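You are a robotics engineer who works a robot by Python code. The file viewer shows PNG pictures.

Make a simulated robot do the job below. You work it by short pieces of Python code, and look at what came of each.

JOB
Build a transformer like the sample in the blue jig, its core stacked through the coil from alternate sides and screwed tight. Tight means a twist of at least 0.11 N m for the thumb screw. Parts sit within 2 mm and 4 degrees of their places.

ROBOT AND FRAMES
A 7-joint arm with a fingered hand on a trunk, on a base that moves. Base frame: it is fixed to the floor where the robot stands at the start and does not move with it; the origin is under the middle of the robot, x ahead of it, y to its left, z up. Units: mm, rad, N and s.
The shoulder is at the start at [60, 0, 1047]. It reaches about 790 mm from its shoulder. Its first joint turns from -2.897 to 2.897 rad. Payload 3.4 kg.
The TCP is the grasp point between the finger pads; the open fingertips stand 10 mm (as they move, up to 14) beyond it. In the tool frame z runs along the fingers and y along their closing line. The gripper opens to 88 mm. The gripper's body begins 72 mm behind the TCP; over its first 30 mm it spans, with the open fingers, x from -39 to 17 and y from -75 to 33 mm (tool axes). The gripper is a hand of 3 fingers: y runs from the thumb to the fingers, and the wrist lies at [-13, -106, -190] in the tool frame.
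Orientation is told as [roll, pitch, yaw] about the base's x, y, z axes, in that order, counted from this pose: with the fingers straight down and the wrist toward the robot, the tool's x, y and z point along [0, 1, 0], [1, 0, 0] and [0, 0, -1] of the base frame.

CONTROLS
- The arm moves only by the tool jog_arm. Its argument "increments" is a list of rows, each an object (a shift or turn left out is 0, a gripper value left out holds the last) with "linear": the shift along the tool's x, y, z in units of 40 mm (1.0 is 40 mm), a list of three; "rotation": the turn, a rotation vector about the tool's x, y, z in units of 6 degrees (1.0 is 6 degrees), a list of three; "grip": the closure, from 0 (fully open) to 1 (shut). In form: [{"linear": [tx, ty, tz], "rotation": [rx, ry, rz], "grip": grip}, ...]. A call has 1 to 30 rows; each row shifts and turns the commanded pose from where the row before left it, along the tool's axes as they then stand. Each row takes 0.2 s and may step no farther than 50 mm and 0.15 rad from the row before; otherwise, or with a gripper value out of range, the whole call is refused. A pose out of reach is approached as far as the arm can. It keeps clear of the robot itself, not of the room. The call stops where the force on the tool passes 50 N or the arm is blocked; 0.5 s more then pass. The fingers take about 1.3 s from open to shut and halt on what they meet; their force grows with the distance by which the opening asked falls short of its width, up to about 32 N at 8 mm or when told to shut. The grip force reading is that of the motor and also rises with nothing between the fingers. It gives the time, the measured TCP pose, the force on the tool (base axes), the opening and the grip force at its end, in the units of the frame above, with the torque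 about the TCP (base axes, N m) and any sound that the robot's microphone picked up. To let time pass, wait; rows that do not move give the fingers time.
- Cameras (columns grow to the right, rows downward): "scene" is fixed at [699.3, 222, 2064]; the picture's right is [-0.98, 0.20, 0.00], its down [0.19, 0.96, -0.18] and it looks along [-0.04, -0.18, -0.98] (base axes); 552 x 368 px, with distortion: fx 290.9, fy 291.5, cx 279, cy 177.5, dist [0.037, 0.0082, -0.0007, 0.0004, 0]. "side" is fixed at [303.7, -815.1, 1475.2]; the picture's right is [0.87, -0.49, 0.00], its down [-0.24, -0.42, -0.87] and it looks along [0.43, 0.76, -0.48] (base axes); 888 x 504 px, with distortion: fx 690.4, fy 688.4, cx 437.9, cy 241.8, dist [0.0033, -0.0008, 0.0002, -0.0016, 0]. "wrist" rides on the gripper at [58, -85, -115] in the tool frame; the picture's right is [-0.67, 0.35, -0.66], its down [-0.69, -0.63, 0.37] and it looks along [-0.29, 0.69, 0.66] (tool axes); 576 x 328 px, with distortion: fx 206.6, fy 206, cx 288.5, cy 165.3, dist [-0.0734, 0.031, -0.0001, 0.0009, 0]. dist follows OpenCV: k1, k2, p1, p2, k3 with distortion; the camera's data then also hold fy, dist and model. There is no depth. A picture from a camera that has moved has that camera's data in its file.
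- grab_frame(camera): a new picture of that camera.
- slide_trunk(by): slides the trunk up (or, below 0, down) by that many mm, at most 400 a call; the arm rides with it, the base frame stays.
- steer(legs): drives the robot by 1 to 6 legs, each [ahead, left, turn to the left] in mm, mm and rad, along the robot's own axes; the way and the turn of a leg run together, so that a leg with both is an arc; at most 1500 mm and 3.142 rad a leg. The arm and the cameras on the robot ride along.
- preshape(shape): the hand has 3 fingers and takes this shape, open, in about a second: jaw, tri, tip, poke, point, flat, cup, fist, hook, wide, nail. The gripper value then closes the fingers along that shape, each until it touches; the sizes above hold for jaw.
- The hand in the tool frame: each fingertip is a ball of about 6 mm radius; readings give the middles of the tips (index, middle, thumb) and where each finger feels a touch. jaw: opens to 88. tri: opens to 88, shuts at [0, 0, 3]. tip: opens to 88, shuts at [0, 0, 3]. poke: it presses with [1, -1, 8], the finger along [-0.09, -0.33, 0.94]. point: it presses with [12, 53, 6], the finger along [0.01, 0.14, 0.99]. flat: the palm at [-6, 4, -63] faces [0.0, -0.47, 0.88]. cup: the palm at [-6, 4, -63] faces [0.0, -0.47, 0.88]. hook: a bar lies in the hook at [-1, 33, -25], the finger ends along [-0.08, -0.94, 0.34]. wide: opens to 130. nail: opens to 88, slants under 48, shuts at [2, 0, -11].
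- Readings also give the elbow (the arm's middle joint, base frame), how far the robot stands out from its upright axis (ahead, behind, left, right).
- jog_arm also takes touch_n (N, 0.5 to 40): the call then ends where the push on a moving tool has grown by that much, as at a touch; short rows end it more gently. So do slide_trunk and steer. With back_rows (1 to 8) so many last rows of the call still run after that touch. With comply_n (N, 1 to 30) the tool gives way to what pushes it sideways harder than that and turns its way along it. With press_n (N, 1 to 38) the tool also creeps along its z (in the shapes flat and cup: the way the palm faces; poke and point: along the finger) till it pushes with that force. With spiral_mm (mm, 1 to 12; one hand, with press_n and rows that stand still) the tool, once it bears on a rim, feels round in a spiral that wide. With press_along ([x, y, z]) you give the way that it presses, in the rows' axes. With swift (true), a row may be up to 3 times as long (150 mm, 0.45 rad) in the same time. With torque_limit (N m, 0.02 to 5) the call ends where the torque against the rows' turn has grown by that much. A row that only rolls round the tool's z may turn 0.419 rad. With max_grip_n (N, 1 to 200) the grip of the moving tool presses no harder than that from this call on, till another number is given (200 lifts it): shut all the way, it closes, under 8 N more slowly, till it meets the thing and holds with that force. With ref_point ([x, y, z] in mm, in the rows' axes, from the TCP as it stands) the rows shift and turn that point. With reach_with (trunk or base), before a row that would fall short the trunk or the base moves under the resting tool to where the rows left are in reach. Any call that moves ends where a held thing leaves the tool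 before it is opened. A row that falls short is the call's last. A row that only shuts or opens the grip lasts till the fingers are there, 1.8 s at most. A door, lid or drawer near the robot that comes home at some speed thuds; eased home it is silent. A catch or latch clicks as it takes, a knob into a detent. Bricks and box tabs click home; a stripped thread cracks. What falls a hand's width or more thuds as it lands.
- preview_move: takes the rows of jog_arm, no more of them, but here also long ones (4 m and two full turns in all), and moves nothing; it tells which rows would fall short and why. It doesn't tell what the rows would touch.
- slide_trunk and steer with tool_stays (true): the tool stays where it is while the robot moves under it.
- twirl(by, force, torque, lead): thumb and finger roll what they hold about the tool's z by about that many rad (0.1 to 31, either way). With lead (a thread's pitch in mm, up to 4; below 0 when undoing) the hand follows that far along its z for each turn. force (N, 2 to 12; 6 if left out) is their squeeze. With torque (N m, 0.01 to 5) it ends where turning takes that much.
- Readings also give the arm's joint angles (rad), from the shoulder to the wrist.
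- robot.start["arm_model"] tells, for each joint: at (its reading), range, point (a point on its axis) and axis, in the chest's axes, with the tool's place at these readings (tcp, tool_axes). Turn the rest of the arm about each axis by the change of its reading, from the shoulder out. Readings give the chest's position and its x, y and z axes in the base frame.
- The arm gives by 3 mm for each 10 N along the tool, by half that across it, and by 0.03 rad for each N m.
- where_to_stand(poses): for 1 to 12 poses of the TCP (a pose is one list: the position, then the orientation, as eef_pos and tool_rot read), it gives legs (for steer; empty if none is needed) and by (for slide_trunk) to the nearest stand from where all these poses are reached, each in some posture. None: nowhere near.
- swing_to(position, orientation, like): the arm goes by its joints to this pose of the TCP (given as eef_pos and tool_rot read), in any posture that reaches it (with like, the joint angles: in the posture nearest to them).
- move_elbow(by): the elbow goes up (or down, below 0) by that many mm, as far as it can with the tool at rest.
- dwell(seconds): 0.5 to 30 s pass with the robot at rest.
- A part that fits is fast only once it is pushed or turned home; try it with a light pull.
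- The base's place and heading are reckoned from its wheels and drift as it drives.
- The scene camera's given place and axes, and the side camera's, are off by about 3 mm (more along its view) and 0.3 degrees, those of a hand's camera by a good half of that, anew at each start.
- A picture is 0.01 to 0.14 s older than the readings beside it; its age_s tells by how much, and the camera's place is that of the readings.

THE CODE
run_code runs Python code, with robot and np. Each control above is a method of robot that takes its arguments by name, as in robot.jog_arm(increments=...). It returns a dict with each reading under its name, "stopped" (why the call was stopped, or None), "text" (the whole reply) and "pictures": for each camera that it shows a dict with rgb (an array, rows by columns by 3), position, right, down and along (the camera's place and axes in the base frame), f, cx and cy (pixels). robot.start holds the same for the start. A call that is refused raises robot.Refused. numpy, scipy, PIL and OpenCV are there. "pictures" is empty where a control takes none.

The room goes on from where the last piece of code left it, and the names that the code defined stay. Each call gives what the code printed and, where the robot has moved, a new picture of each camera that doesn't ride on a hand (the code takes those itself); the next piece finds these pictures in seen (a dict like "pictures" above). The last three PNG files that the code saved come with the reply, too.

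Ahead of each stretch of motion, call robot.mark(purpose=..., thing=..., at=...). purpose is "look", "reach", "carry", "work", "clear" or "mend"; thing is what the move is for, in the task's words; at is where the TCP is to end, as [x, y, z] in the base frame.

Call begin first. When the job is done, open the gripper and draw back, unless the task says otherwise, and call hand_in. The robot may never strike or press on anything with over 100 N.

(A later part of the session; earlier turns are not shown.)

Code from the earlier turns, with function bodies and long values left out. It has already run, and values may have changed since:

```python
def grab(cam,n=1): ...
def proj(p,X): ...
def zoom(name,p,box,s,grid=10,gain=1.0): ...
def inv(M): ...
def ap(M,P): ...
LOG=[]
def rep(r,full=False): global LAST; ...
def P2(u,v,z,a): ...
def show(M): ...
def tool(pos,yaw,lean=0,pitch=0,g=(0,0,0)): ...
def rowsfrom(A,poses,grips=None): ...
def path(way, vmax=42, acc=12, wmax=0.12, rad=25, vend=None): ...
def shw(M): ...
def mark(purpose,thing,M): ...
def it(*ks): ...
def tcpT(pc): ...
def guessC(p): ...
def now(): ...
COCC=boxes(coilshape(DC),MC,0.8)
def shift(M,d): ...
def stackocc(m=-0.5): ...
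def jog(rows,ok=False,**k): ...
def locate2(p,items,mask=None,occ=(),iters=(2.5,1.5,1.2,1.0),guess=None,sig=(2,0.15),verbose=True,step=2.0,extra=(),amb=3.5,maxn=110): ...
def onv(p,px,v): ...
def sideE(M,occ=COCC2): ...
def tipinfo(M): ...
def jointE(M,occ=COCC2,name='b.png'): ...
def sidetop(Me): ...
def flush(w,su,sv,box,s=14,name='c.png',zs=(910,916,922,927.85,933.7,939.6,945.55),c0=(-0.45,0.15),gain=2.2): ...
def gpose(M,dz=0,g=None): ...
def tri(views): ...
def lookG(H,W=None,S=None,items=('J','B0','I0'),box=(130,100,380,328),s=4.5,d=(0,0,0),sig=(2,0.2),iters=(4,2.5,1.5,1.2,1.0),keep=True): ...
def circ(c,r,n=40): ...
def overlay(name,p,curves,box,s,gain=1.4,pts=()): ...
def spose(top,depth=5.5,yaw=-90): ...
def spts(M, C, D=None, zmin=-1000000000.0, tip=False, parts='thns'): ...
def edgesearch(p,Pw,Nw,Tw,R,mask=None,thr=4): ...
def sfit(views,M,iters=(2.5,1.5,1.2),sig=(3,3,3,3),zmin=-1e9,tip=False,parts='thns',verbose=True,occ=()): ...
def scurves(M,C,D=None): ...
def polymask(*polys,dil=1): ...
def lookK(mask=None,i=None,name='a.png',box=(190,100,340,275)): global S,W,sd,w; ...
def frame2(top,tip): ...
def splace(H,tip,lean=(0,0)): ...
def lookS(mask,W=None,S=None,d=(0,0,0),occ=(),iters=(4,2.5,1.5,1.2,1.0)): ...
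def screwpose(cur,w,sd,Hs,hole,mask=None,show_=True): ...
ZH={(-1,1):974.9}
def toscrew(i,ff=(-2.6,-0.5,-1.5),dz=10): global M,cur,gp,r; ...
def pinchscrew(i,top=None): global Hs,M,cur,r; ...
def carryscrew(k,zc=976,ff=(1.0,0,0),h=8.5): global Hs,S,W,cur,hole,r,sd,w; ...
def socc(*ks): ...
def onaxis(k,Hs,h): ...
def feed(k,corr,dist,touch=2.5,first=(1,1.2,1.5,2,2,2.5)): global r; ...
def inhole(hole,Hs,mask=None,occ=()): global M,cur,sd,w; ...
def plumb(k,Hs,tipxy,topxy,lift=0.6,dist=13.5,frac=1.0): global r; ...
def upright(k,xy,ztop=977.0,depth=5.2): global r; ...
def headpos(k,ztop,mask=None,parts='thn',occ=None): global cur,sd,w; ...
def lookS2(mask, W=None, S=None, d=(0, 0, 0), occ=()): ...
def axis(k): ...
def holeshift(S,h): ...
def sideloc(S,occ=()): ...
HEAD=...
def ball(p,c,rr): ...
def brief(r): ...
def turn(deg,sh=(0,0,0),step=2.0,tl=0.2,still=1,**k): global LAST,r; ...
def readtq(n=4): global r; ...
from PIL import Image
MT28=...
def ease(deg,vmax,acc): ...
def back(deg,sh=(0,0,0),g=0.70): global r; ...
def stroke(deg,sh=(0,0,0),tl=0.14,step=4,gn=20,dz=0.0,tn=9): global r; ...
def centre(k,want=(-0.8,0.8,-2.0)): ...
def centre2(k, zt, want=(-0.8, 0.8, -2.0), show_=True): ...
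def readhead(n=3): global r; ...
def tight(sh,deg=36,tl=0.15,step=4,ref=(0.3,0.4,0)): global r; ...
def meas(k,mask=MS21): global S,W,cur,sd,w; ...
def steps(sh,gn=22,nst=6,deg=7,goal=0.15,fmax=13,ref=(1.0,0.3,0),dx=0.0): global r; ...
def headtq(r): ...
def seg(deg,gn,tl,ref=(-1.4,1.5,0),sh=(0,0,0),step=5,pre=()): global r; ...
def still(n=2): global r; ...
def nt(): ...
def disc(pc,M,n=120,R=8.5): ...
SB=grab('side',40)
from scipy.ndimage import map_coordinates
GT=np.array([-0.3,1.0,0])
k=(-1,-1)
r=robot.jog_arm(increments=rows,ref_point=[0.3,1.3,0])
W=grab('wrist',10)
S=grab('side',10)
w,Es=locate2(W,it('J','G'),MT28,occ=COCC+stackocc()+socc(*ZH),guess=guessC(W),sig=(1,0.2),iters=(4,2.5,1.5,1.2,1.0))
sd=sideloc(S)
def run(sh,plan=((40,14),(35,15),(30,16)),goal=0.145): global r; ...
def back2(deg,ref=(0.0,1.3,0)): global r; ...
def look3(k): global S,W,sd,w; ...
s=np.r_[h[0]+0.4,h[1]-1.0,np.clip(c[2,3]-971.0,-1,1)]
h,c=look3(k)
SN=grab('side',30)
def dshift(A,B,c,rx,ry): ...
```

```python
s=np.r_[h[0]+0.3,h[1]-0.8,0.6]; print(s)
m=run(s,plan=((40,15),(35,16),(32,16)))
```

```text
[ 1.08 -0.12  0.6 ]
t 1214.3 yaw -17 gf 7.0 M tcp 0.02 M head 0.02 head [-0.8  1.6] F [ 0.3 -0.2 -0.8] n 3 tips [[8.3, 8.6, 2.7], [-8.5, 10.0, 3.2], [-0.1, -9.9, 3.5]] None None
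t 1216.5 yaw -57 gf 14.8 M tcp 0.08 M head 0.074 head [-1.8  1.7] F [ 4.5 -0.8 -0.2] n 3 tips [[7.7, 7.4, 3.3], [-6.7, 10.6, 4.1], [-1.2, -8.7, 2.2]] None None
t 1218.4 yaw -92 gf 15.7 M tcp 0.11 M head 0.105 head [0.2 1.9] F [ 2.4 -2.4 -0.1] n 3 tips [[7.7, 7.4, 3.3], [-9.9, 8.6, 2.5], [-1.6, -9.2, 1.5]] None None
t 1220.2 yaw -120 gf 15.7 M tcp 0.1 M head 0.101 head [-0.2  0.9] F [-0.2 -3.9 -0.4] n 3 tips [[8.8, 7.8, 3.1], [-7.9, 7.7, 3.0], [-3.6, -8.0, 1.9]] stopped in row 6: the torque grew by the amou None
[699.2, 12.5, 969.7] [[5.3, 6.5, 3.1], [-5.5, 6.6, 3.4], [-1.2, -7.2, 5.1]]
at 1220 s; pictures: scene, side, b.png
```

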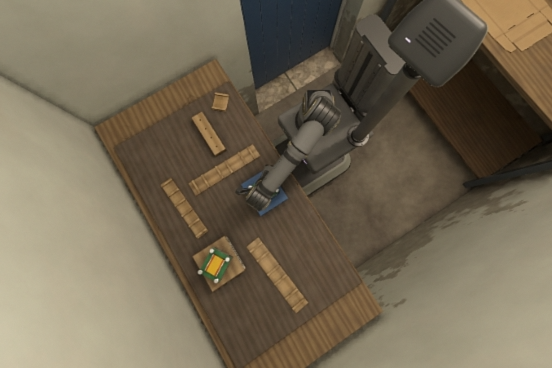

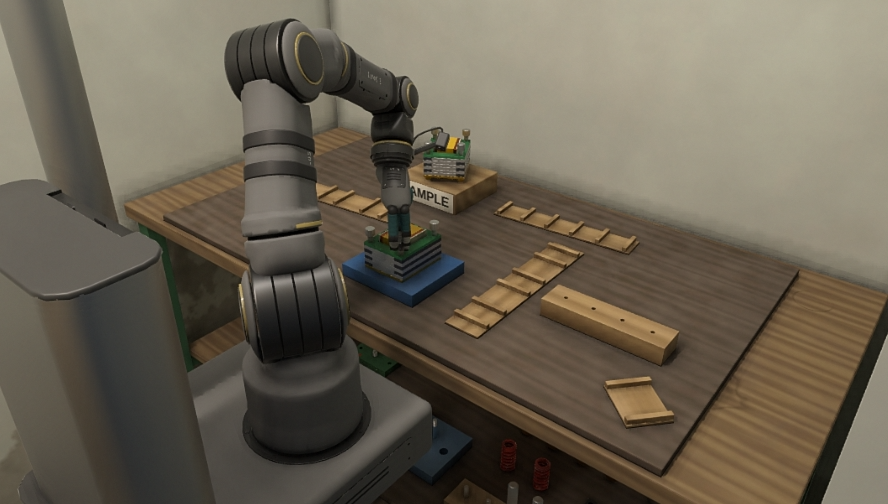

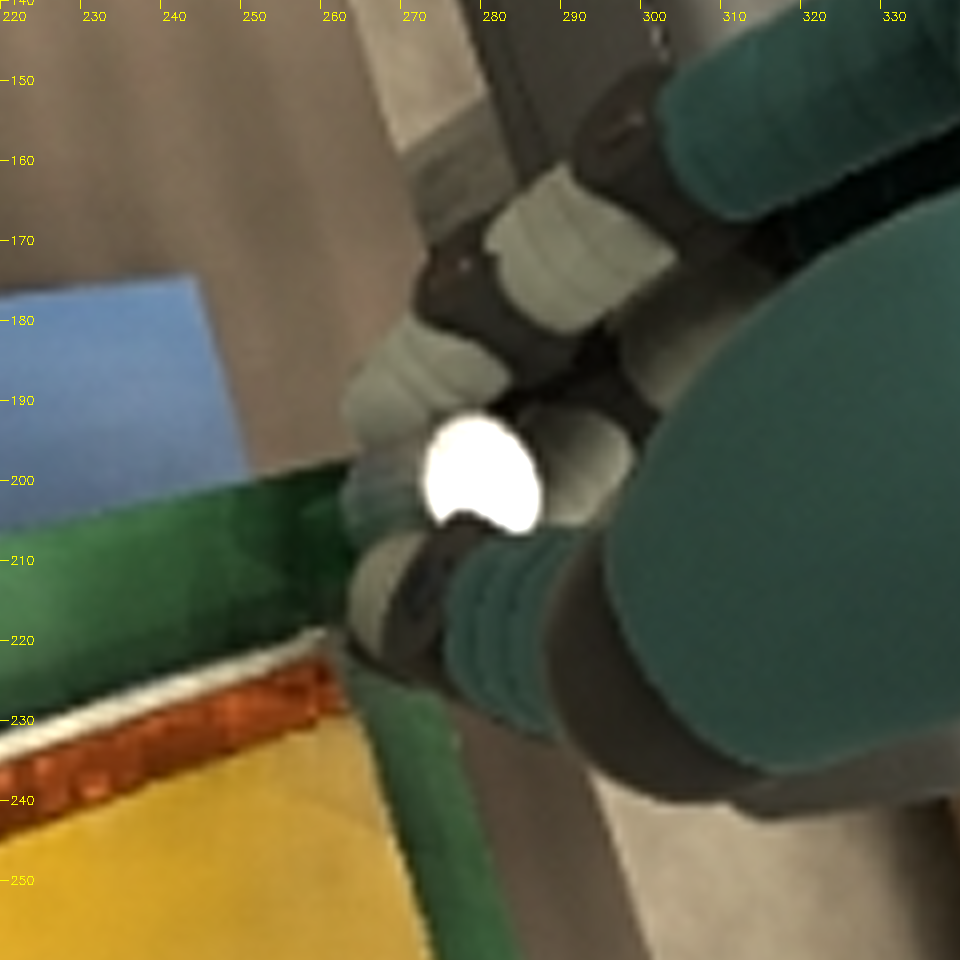

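```python
print(k)
print(now())
```

```text
(-1, -1)
[[  0.63  -0.78  -0.   -38.42]
 [ -0.78  -0.63  -0.   -32.48]
 [ -0.     0.    -1.   971.26]
 [  0.     0.     0.     1.  ]]
at 1220 s; pictures: none, as the robot has not moved
```

```python
mark('work','thumb screw',now())
back2(100)
h,c=look3(k)
s=np.r_[h[0]+0.4,h[1]-1.0,np.clip(c[2,3]-971,-1,1)]; print(s)
```

```text
t 1224.1 pos [696.6, 12.8, 971.0] rot [-0.003, -0.002, -0.349] F [0.2, -0.2, 0.0] M [0.01, 0.01, -0.01] w 24.1 gf 0.0 stop None
   joints allow a turn about the tool's z of [2.618, -0.698]
locate2 [(146, 0.11), (106, 0.26)] bias [0.02 0.  ] dpos [-0.32  0.28 -0.19] drot [0.3  0.08 0.03]
[-41.32 -32.18 971.35  -0.05   0.29 -41.55] [-40.9  -33.07 972.08  -0.22   0.03 -41.58]
 sfit {'h': (11, 0.18), 't': (15, 0.09)} sfit {'h': (11, 0.03), 't': (19, -0.36)} sd [0.1  0.16 0.21 0.52 0.49]
head [-40.45 -32.06 974.16  -0.13  -0.05   0.  ] in tool [ 0.66  0.55 -2.82]
[ 1.06 -0.45  0.35]
at 1224 s; pictures: scene, side, a.png
```

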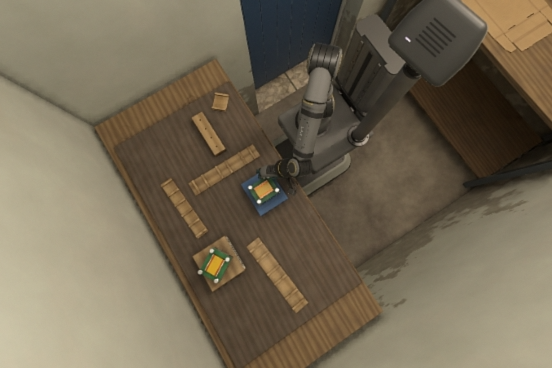

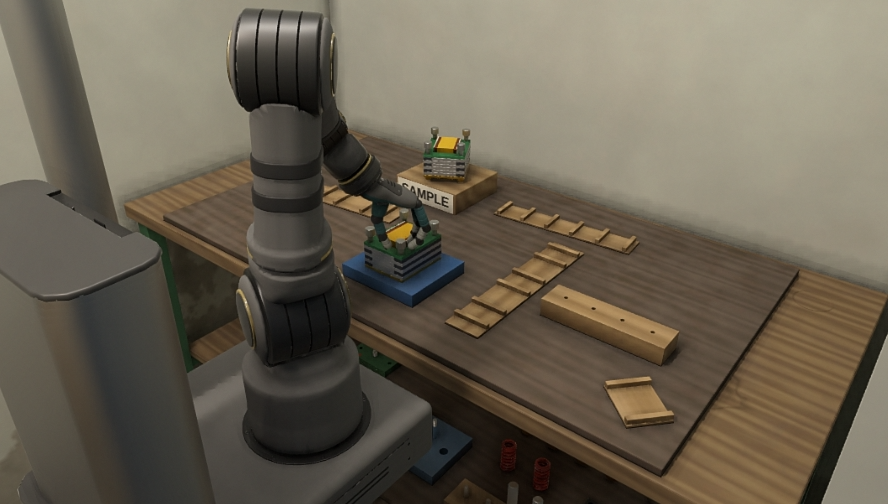

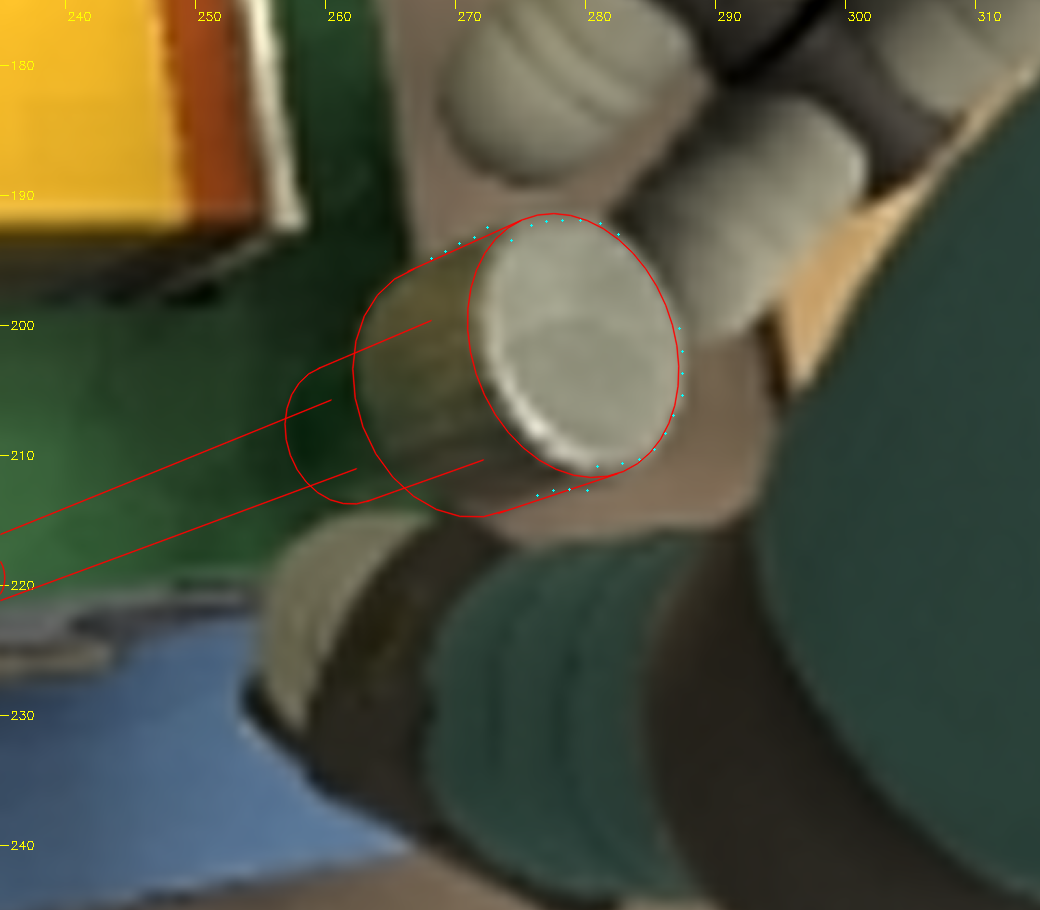

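```python
m=run(s,plan=((32,15),(25,16),(18,17)))
print(m, still(2))
```

```text
t 1225.9 yaw -20 gf 6.6 M tcp 0.01 M head 0.014 head [-0.3  1.9] F [-1.9  0.5 -0.7] n 3 tips [[6.0, 10.1, 2.6], [-7.0, 12.1, 2.5], [0.3, -10.4, 2.5]] None None
t 1227.7 yaw -52 gf 14.8 M tcp 0.13 M head 0.122 head [-0.6  3. ] F [2.4 0.1 0.5] n 3 tips [[7.3, 8.9, 3.2], [-8.5, 10.8, 3.1], [-2.4, -8.0, 2.2]] None None
t 1229.4 yaw -72 gf 15.9 M tcp 0.14 M head 0.133 head [-1.6  3.2] F [ 3.3 -2.1  0.2] n 3 tips [[8.3, 7.1, 2.0], [-9.6, 10.2, 3.0], [-2.4, -8.0, 2.2]] stopped in row 5: the torque grew by the amou None
[696.6, 13.3, 968.6] [[5.2, 5.8, 1.0], [-6.8, 8.2, 3.3], [-1.8, -4.1, 2.1]]
t 1229.6 yaw -72 gf 16.5 M tcp 0.14 M head 0.137 head [-1.7  3.5] F [ 2.  -2.3  0.9] n 3 tips [[8.3, 7.1, 2.0], [-9.6, 10.2, 3.0], [-2.4, -8.0, 2.2]] None None
t 1229.9 yaw -72 gf 16.0 M tcp 0.17 M head 0.165 head [-2.4  2.9] F [ 3.2 -1.7  0.2] n 3 tips [[8.3, 7.1, 2.0], [-9.6, 10.2, 3.0], [-1.1, -8.1, 2.6]] None None
0.13285348682424644 [np.float64(0.13702040412760697), np.float64(0.165027375402661)]
at 1230 s; pictures: scene, side, b.png
```

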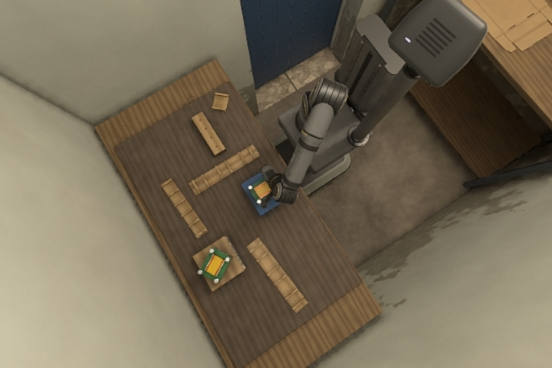

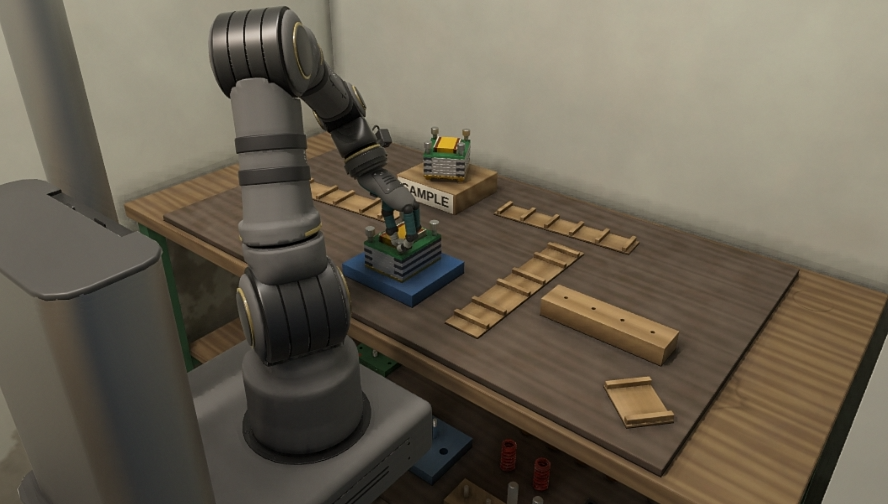

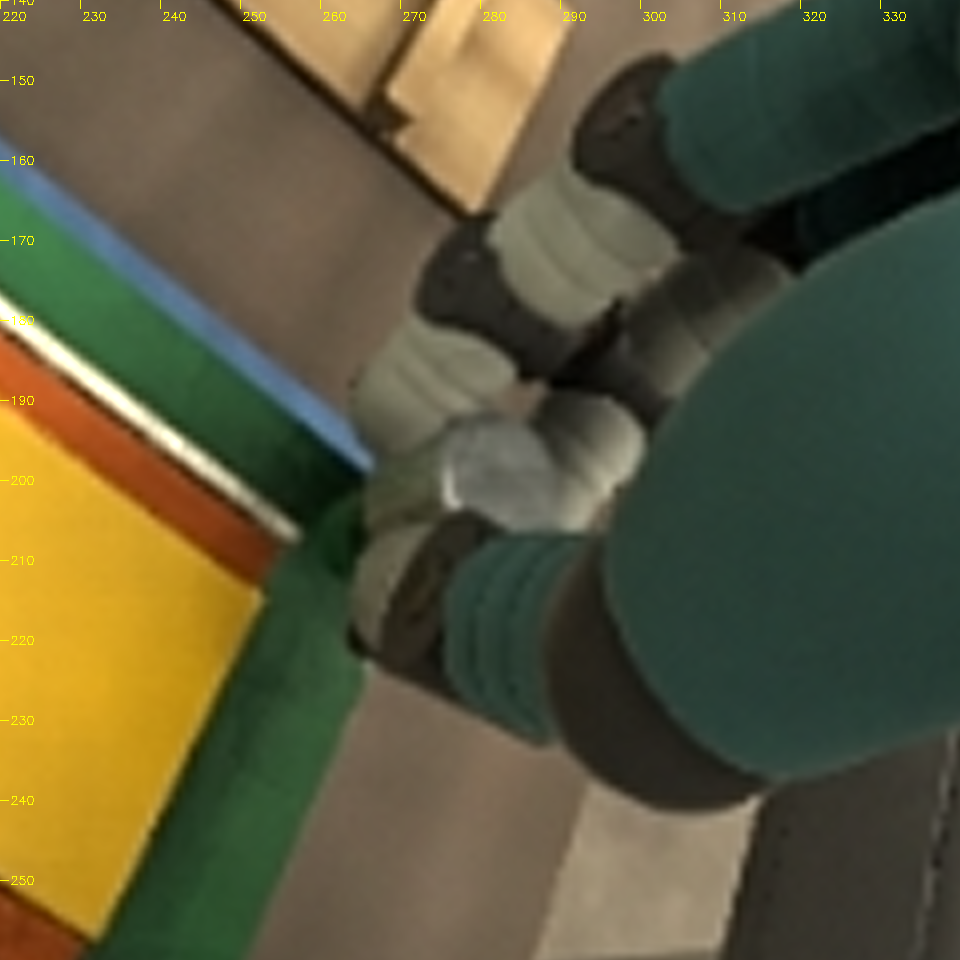

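```python
v=still(4); print(np.mean(v))
print(shw(now()))
print(HEAD,ZH)
```

```text
t 1230.2 yaw -72 gf 16.2 M tcp 0.16 M head 0.154 head [-1.7  3.3] F [ 3.3 -3.  -0.2] n 3 tips [[8.3, 7.1, 2.0], [-9.6, 10.2, 3.0], [-1.1, -8.1, 2.6]] None None
t 1230.5 yaw -72 gf 16.0 M tcp 0.13 M head 0.125 head [-1.2  1.4] F [ 4.3 -0.6 -0.5] n 3 tips [[7.1, 6.7, 2.5], [-9.6, 10.2, 3.0], [2.6, -7.6, 1.0]] None None
t 1230.9 yaw -72 gf 15.9 M tcp 0.11 M head 0.107 head [-1.2  0.7] F [4.  0.2 1. ] n 3 tips [[7.1, 6.7, 2.5], [-7.6, 10.1, 3.2], [2.6, -7.6, 1.0]] None None
t 1231.2 yaw -72 gf 16.2 M tcp 0.12 M head 0.112 head [-1.2  1.7] F [ 5.  -0.4  0.3] n 3 tips [[6.2, 7.6, 2.0], [-8.9, 10.2, 3.3], [2.6, -7.6, 1.0]] None None
0.12446024288461531
[-38.03 -31.39 970.31   0.09  -0.06 -94.05]
{(1, -1): array([ 39.6, -31.6]), (-1, -1): array([-40.7 , -31.45]), (-1, 1): array([-40.1,  32.5]), (1, 1): array([39.7, 31.8])} {(-1, 1): 973.9, (1, 1): 973.9, (-1, -1): 973.7, (1, -1): 974.0}
at 1231 s; pictures: scene, side
```

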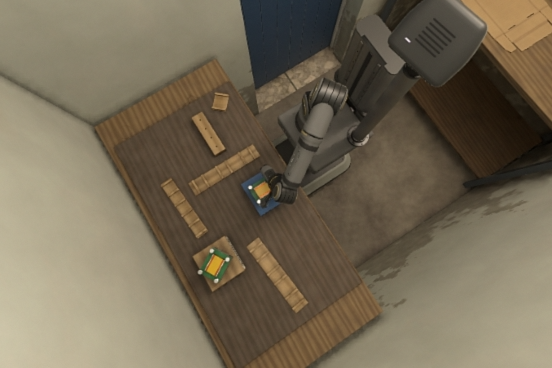

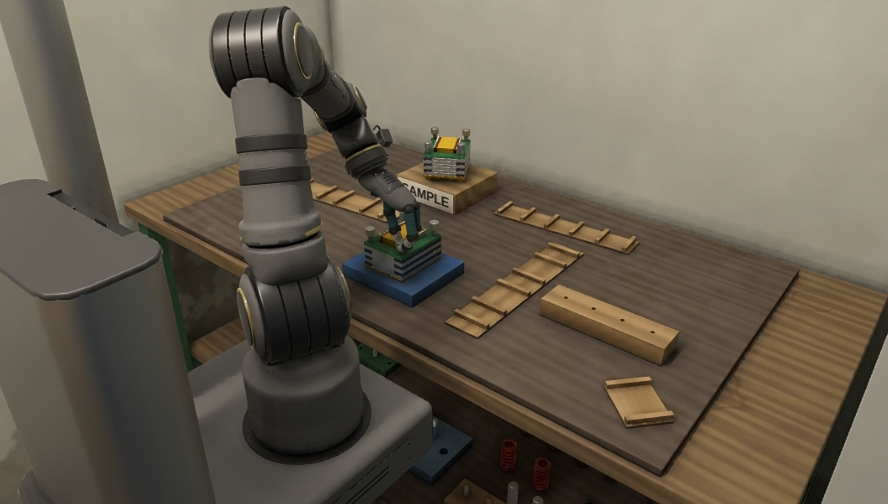

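```python
k=(1,1)
A=now(); Hv=tool((*HEAD[k],986),-10,g=GT)
A1=shift(A,[0,0,1.0])
way=[A1,shift(A1,[0,0,21]),shift(Hv,[0,0,6]),Hv]
ps=path(way,vmax=30,acc=8,wmax=0.13,rad=8)
rows=[{'linear':[0,0,-0.5/40],'grip':0.86},{'linear':[0,0,-0.5/40],'grip':0.72}]+rowsfrom(A1,ps)
print(len(rows)); print(np.array([p[:3,3] for p in ps]).round(1))
pv=robot.preview_move(increments=rows); print(pv['text'][:500])
```

```text
18
[[-38.  -31.4 976.7]
 [-37.8 -31.2 988.6]
 [-33.9 -28.  992.3]
 [-27.5 -22.6 992.3]
 [-20.9 -17.2 992.2]
 [-14.4 -11.8 992.2]
 [ -7.9  -6.4 992.2]
 [ -1.3  -1.  992.2]
 [  5.2   4.4 992.1]
 [ 11.7   9.9 992.1]
 [ 18.3  15.3 992.1]
 [ 24.8  20.7 992.1]
 [ 31.2  26.  992. ]
 [ 35.9  29.9 992. ]
 [ 38.5  32.  990.2]
 [ 38.8  32.3 986. ]]
every row is in reach
fingertips at the last pose, as now bent (base frame): [[751.0, 110.0, 983.0], [757.0, 95.0, 982.0], [738.0, 104.0, 983.0]]
at 1231 s; pictures: scene, side
```

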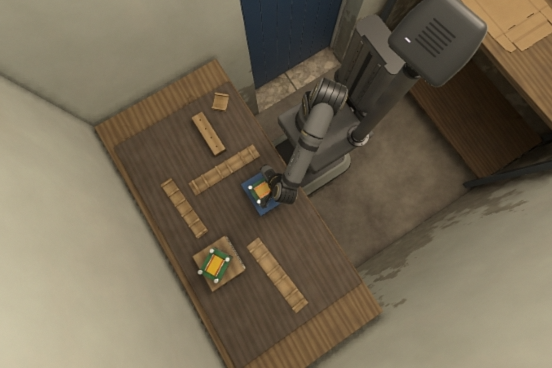

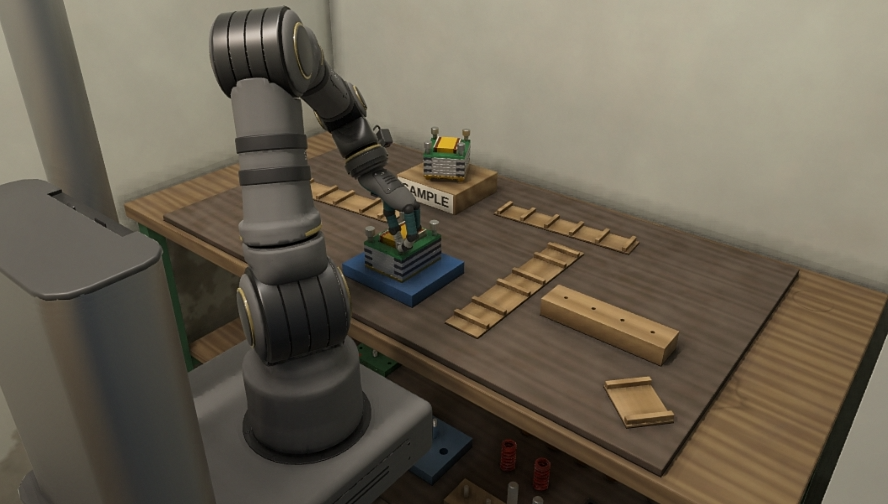

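```python
mark('reach','thumb screw',tool((*HEAD[k],971),-10,g=GT))
r=jog(rows)
h,c=look3(k)
```

```text
t 1236.9 pos [746.6, 100.6, 985.6] rot [-0.003, -0.004, 0.196] F [-0.8, -0.1, 0.3] M [0.01, 0.0, 0.0] w 25.0 gf 0.1 stop None
   joints allow a turn about the tool's z of [2.618, -0.349]
locate2 [(80, 0.05), (64, 0.33)] bias [-0.  0.] dpos [-0.34  0.5  -0.58] drot [ 0.06 -0.   -0.01]
[ 37.53  32.59 986.29  -0.02  -0.09 -10.35] [ 37.88  31.98 986.95  -0.08  -0.1  -10.34]
 sfit {'h': (6, 0.06), 't': (16, 0.11)} sfit {'h': (11, 0.03), 't': (16, -0.27)} sd [0.22 0.19 0.34 0.49 0.5 ]
head [ 38.53  32.28 974.95   0.     0.06   0.  ] in tool [-0.13  1.02 11.34]
at 1237 s; pictures: scene, side, a.png
```

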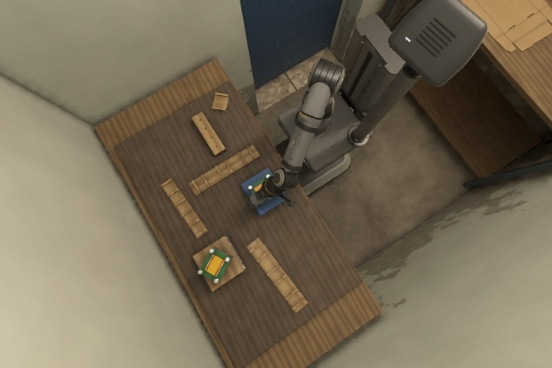

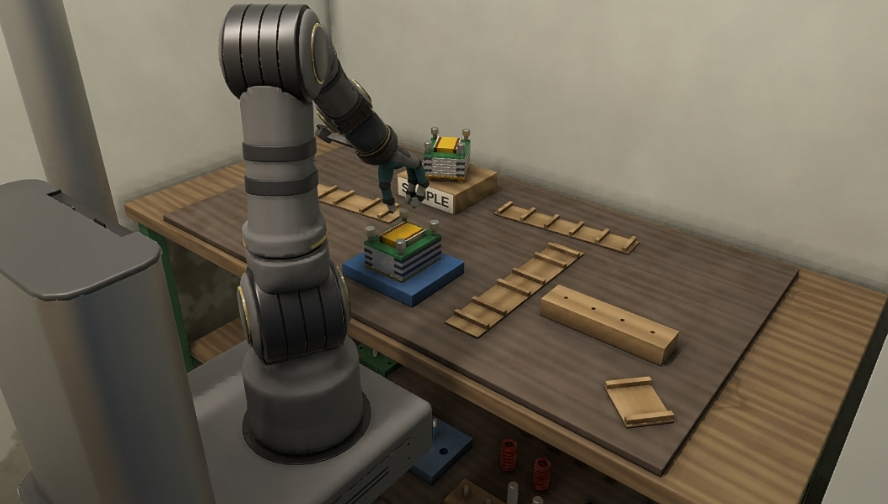

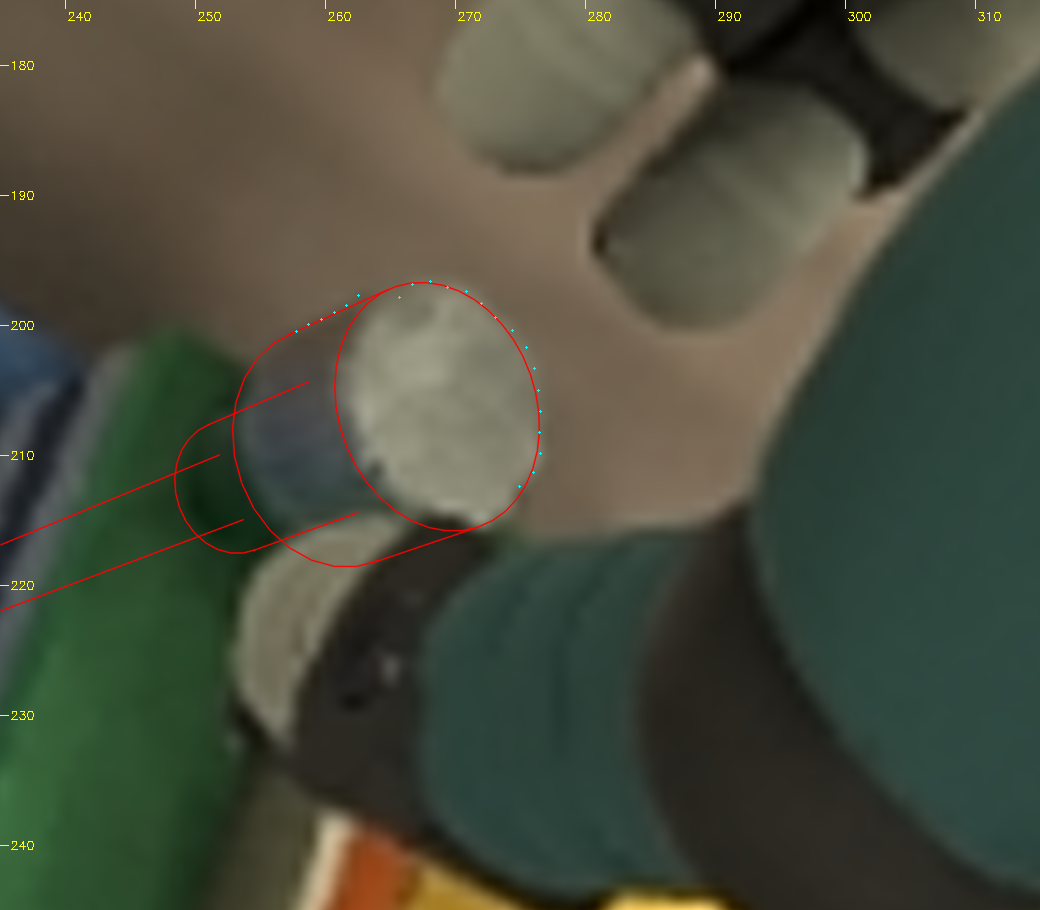

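```python
d=np.array([-0.1,0.5,15.3])
r=jog([{'linear':[float(x) for x in d*f/40]} for f in (0.3,0.3,0.25,0.15)],touch_n=3,ok=True)
s=centre2(k,-2.8,want=(-0.3,1.0,-2.8)); print(s, shw(now()))
```

```text
t 1238.3 pos [744.7, 101.0, 969.9] rot [0.0, -0.004, 0.205] F [0.2, 0.1, -0.4] M [0.0, 0.02, 0.02] w 25.0 gf 0.1 stop None
   joints allow a turn about the tool's z of [2.618, -0.349]
head in tool [-0.89  1.55 -2.8 ] inliers 19 tcp by reading [ 37.4   32.79 970.63  -0.08  -0.09  -9.81] zt by reading -3.27
[-0.59  0.55  0.  ] [ 37.4   32.79 970.63  -0.08  -0.09  -9.81]
at 1238 s; pictures: scene, side, a.png
```

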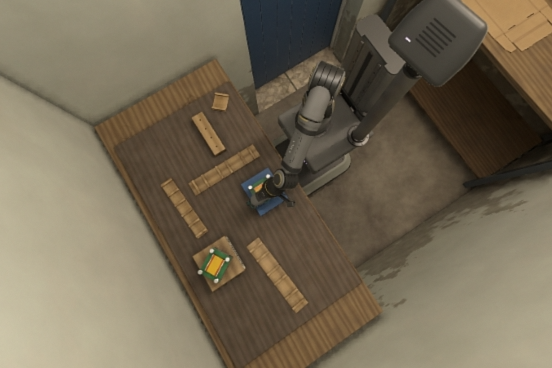

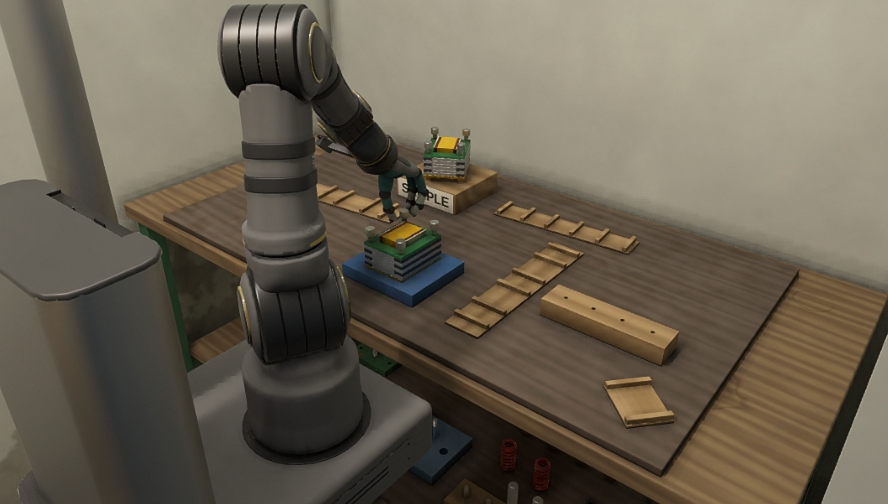

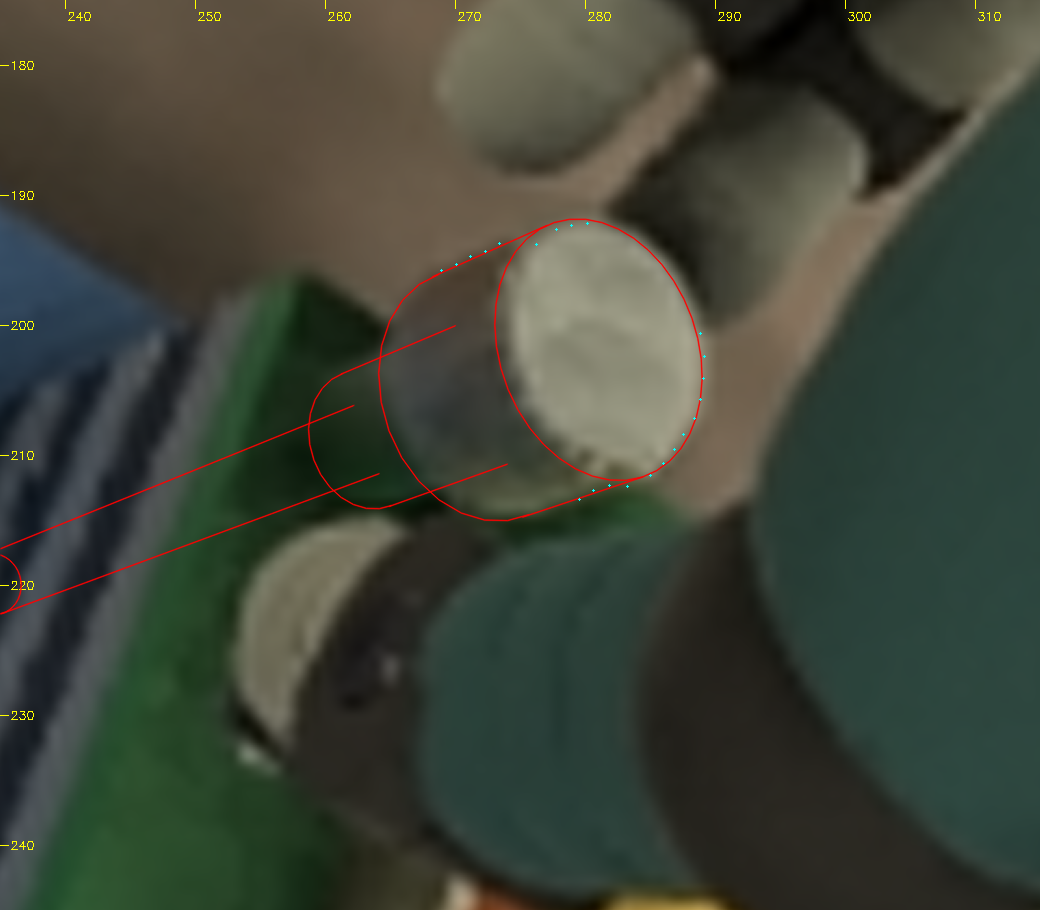

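```python
mark('work','thumb screw',now())
m=run(s*0.9,plan=((30,15),(20,16)),goal=0.14)
print(m, still(2))
```

```text
t 1240.5 yaw 12 gf 8.0 M tcp 0.01 M head 0.01 head [-0.9  1.4] F [ 0.1 -0.4 -0. ] n 3 tips [[6.8, 9.6, 3.1], [-6.6, 10.5, 3.5], [1.3, -9.2, 1.9]] None None
t 1242.0 yaw -18 gf 14.9 M tcp 0.06 M head 0.056 head [-2.2  2.1] F [ 3.6 -1.5  0.9] n 3 tips [[7.4, 6.8, 2.2], [-7.5, 11.5, 3.4], [-1.9, -9.0, 2.3]] None None
t 1243.1 yaw -38 gf 16.0 M tcp 0.16 M head 0.144 head [-2.4  3.3] F [ 6.1 -1.7 -0.6] n 3 tips [[7.5, 5.6, 1.2], [-9.0, 10.3, 3.6], [-2.9, -6.2, 0.3]] None None
[746.1, 103.9, 968.5] [[4.7, 5.8, 2.2], [-7.6, 8.9, 4.2], [-3.3, -4.2, 0.3]]
t 1243.4 yaw -38 gf 16.5 M tcp 0.18 M head 0.166 head [-1.7  3.2] F [ 5.5 -1.9 -0.2] n 3 tips [[7.5, 5.6, 1.2], [-9.0, 10.3, 3.6], [-2.9, -6.2, 0.3]] None None
t 1243.7 yaw -38 gf 15.7 M tcp 0.2 M head 0.183 head [-1.8  3.3] F [ 6.2 -1.9 -0.4] n 3 tips [[8.1, 5.8, 3.0], [-9.0, 10.3, 3.6], [-3.5, -7.7, 1.9]] None None
0.1439667885936981 [np.float64(0.1656675900704503), np.float64(0.18343051913207473)]
at 1244 s; pictures: scene, side, b.png
```

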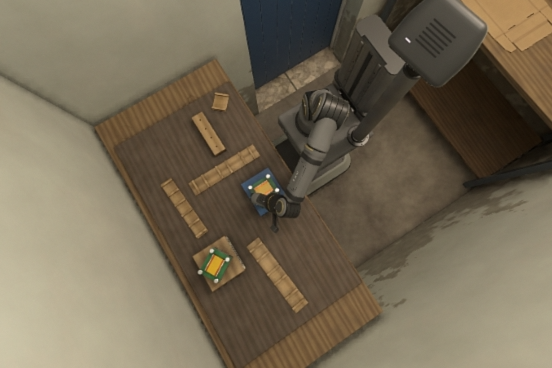

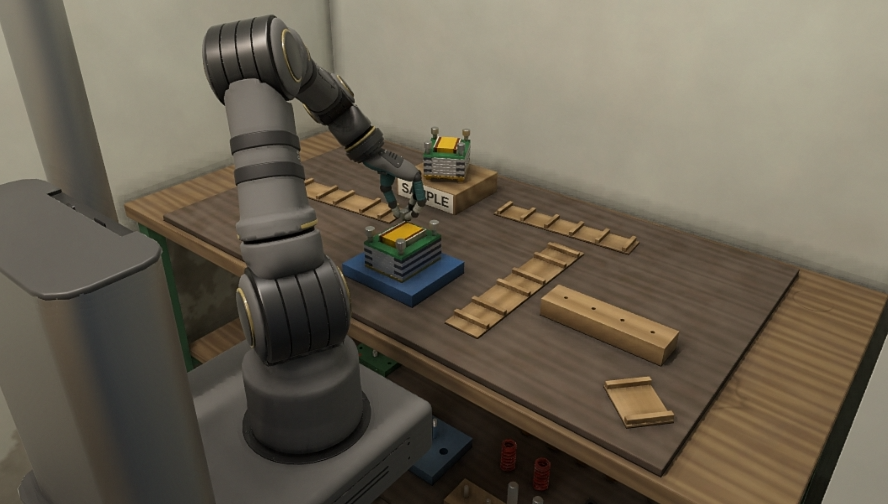

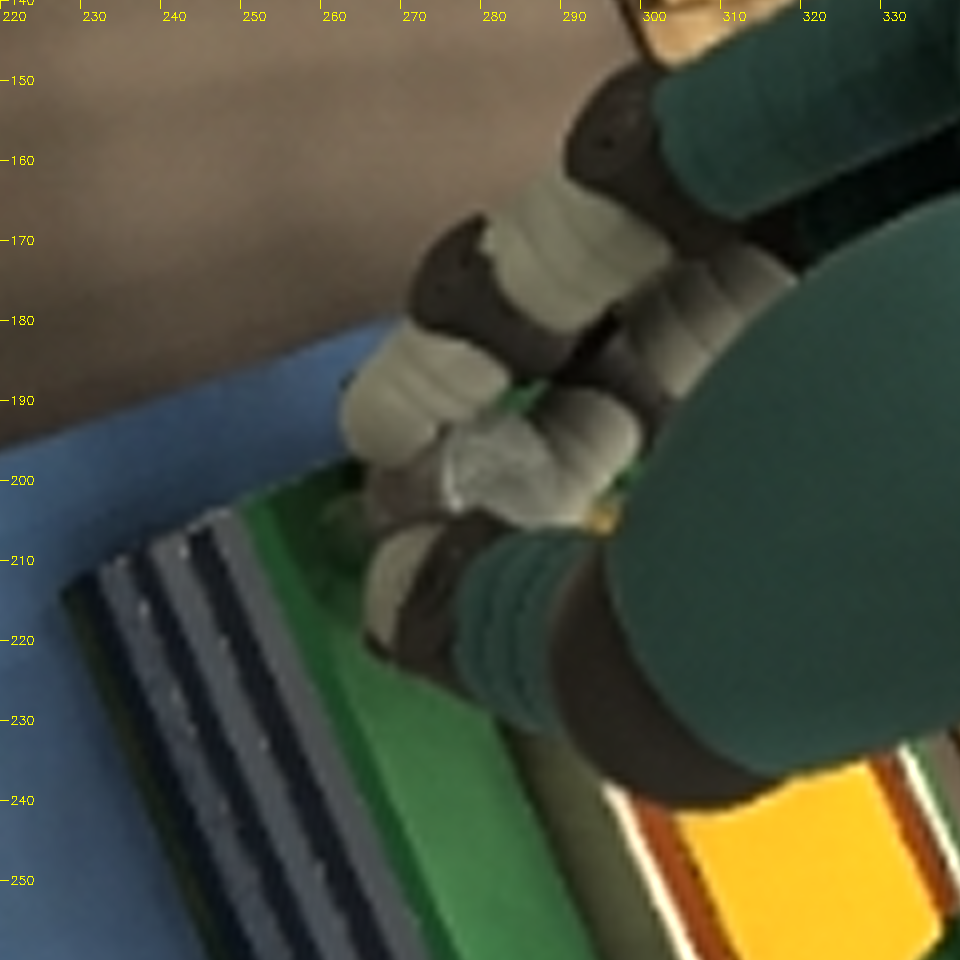

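```python
print(r['touch'], r['fingertips'], r['eef_pos'])
for L in LOG[-2:]: print(L['touch'],L['fingertips'],L['wrist_torque'],L['ft_force'])
S=grab('side',12); W=grab('wrist',8)
zoom('a.png',S,(375,185,445,245),14,gain=1.4)
zoom('b.png',W,(240,160,340,250),10,gain=1.4)
C=now(); print(shw(C))
tp=np.array(r['fingertips']); 
# place the hand so that the head centre felt by the fingers lies on the known head
hc=ap(C,np.array([-1.8,3.3,0])); off=np.r_[HEAD[k]-hc[:2],0]; print('off',off)
print('tips in table frame',(ap(C,tp)+off).round(1)); print('touch',(ap(C,np.array(r['touch']))+off).round(1))
```

```text
[[5.3, 5.1, 3.2], [-6.4, 9.1, 4.2], [-1.1, -4.1, 2.3]] [[8.1, 5.8, 3.0], [-9.0, 10.3, 3.6], [-3.5, -7.7, 1.9]] [746.4, 104.0, 968.7]
[[5.3, 4.9, 1.8], [-7.6, 8.2, 3.1], [-3.0, -6.0, 2.5]] [[7.4, 6.8, 2.2], [-7.5, 11.5, 3.4], [-1.9, -9.0, 2.3]] [-0.03, -0.05, 0.06] [-0.3, 3.9, -0.9]
[[4.7, 5.8, 2.2], [-7.6, 8.9, 4.2], [-3.3, -4.2, 0.3]] [[7.5, 5.6, 1.2], [-9.0, 10.3, 3.6], [-2.9, -6.2, 0.3]] [0.0, -0.08, 0.16] [2.4, 5.9, 0.6]
[ 39.76  33.95 970.1    0.38   0.02 -59.41]
off [-0.19  1.61  0.  ]
tips in table frame [[ 49.5  34.7 967.1]
 [ 37.1  22.1 966.4]
 [ 32.6  40.4 968.2]]
touch [[ 46.7  33.9 966.9]
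 [ 38.7  24.5 965.9]
 [ 36.5  38.5 967.8]]
at 1244 s; pictures: a.png, b.png
```

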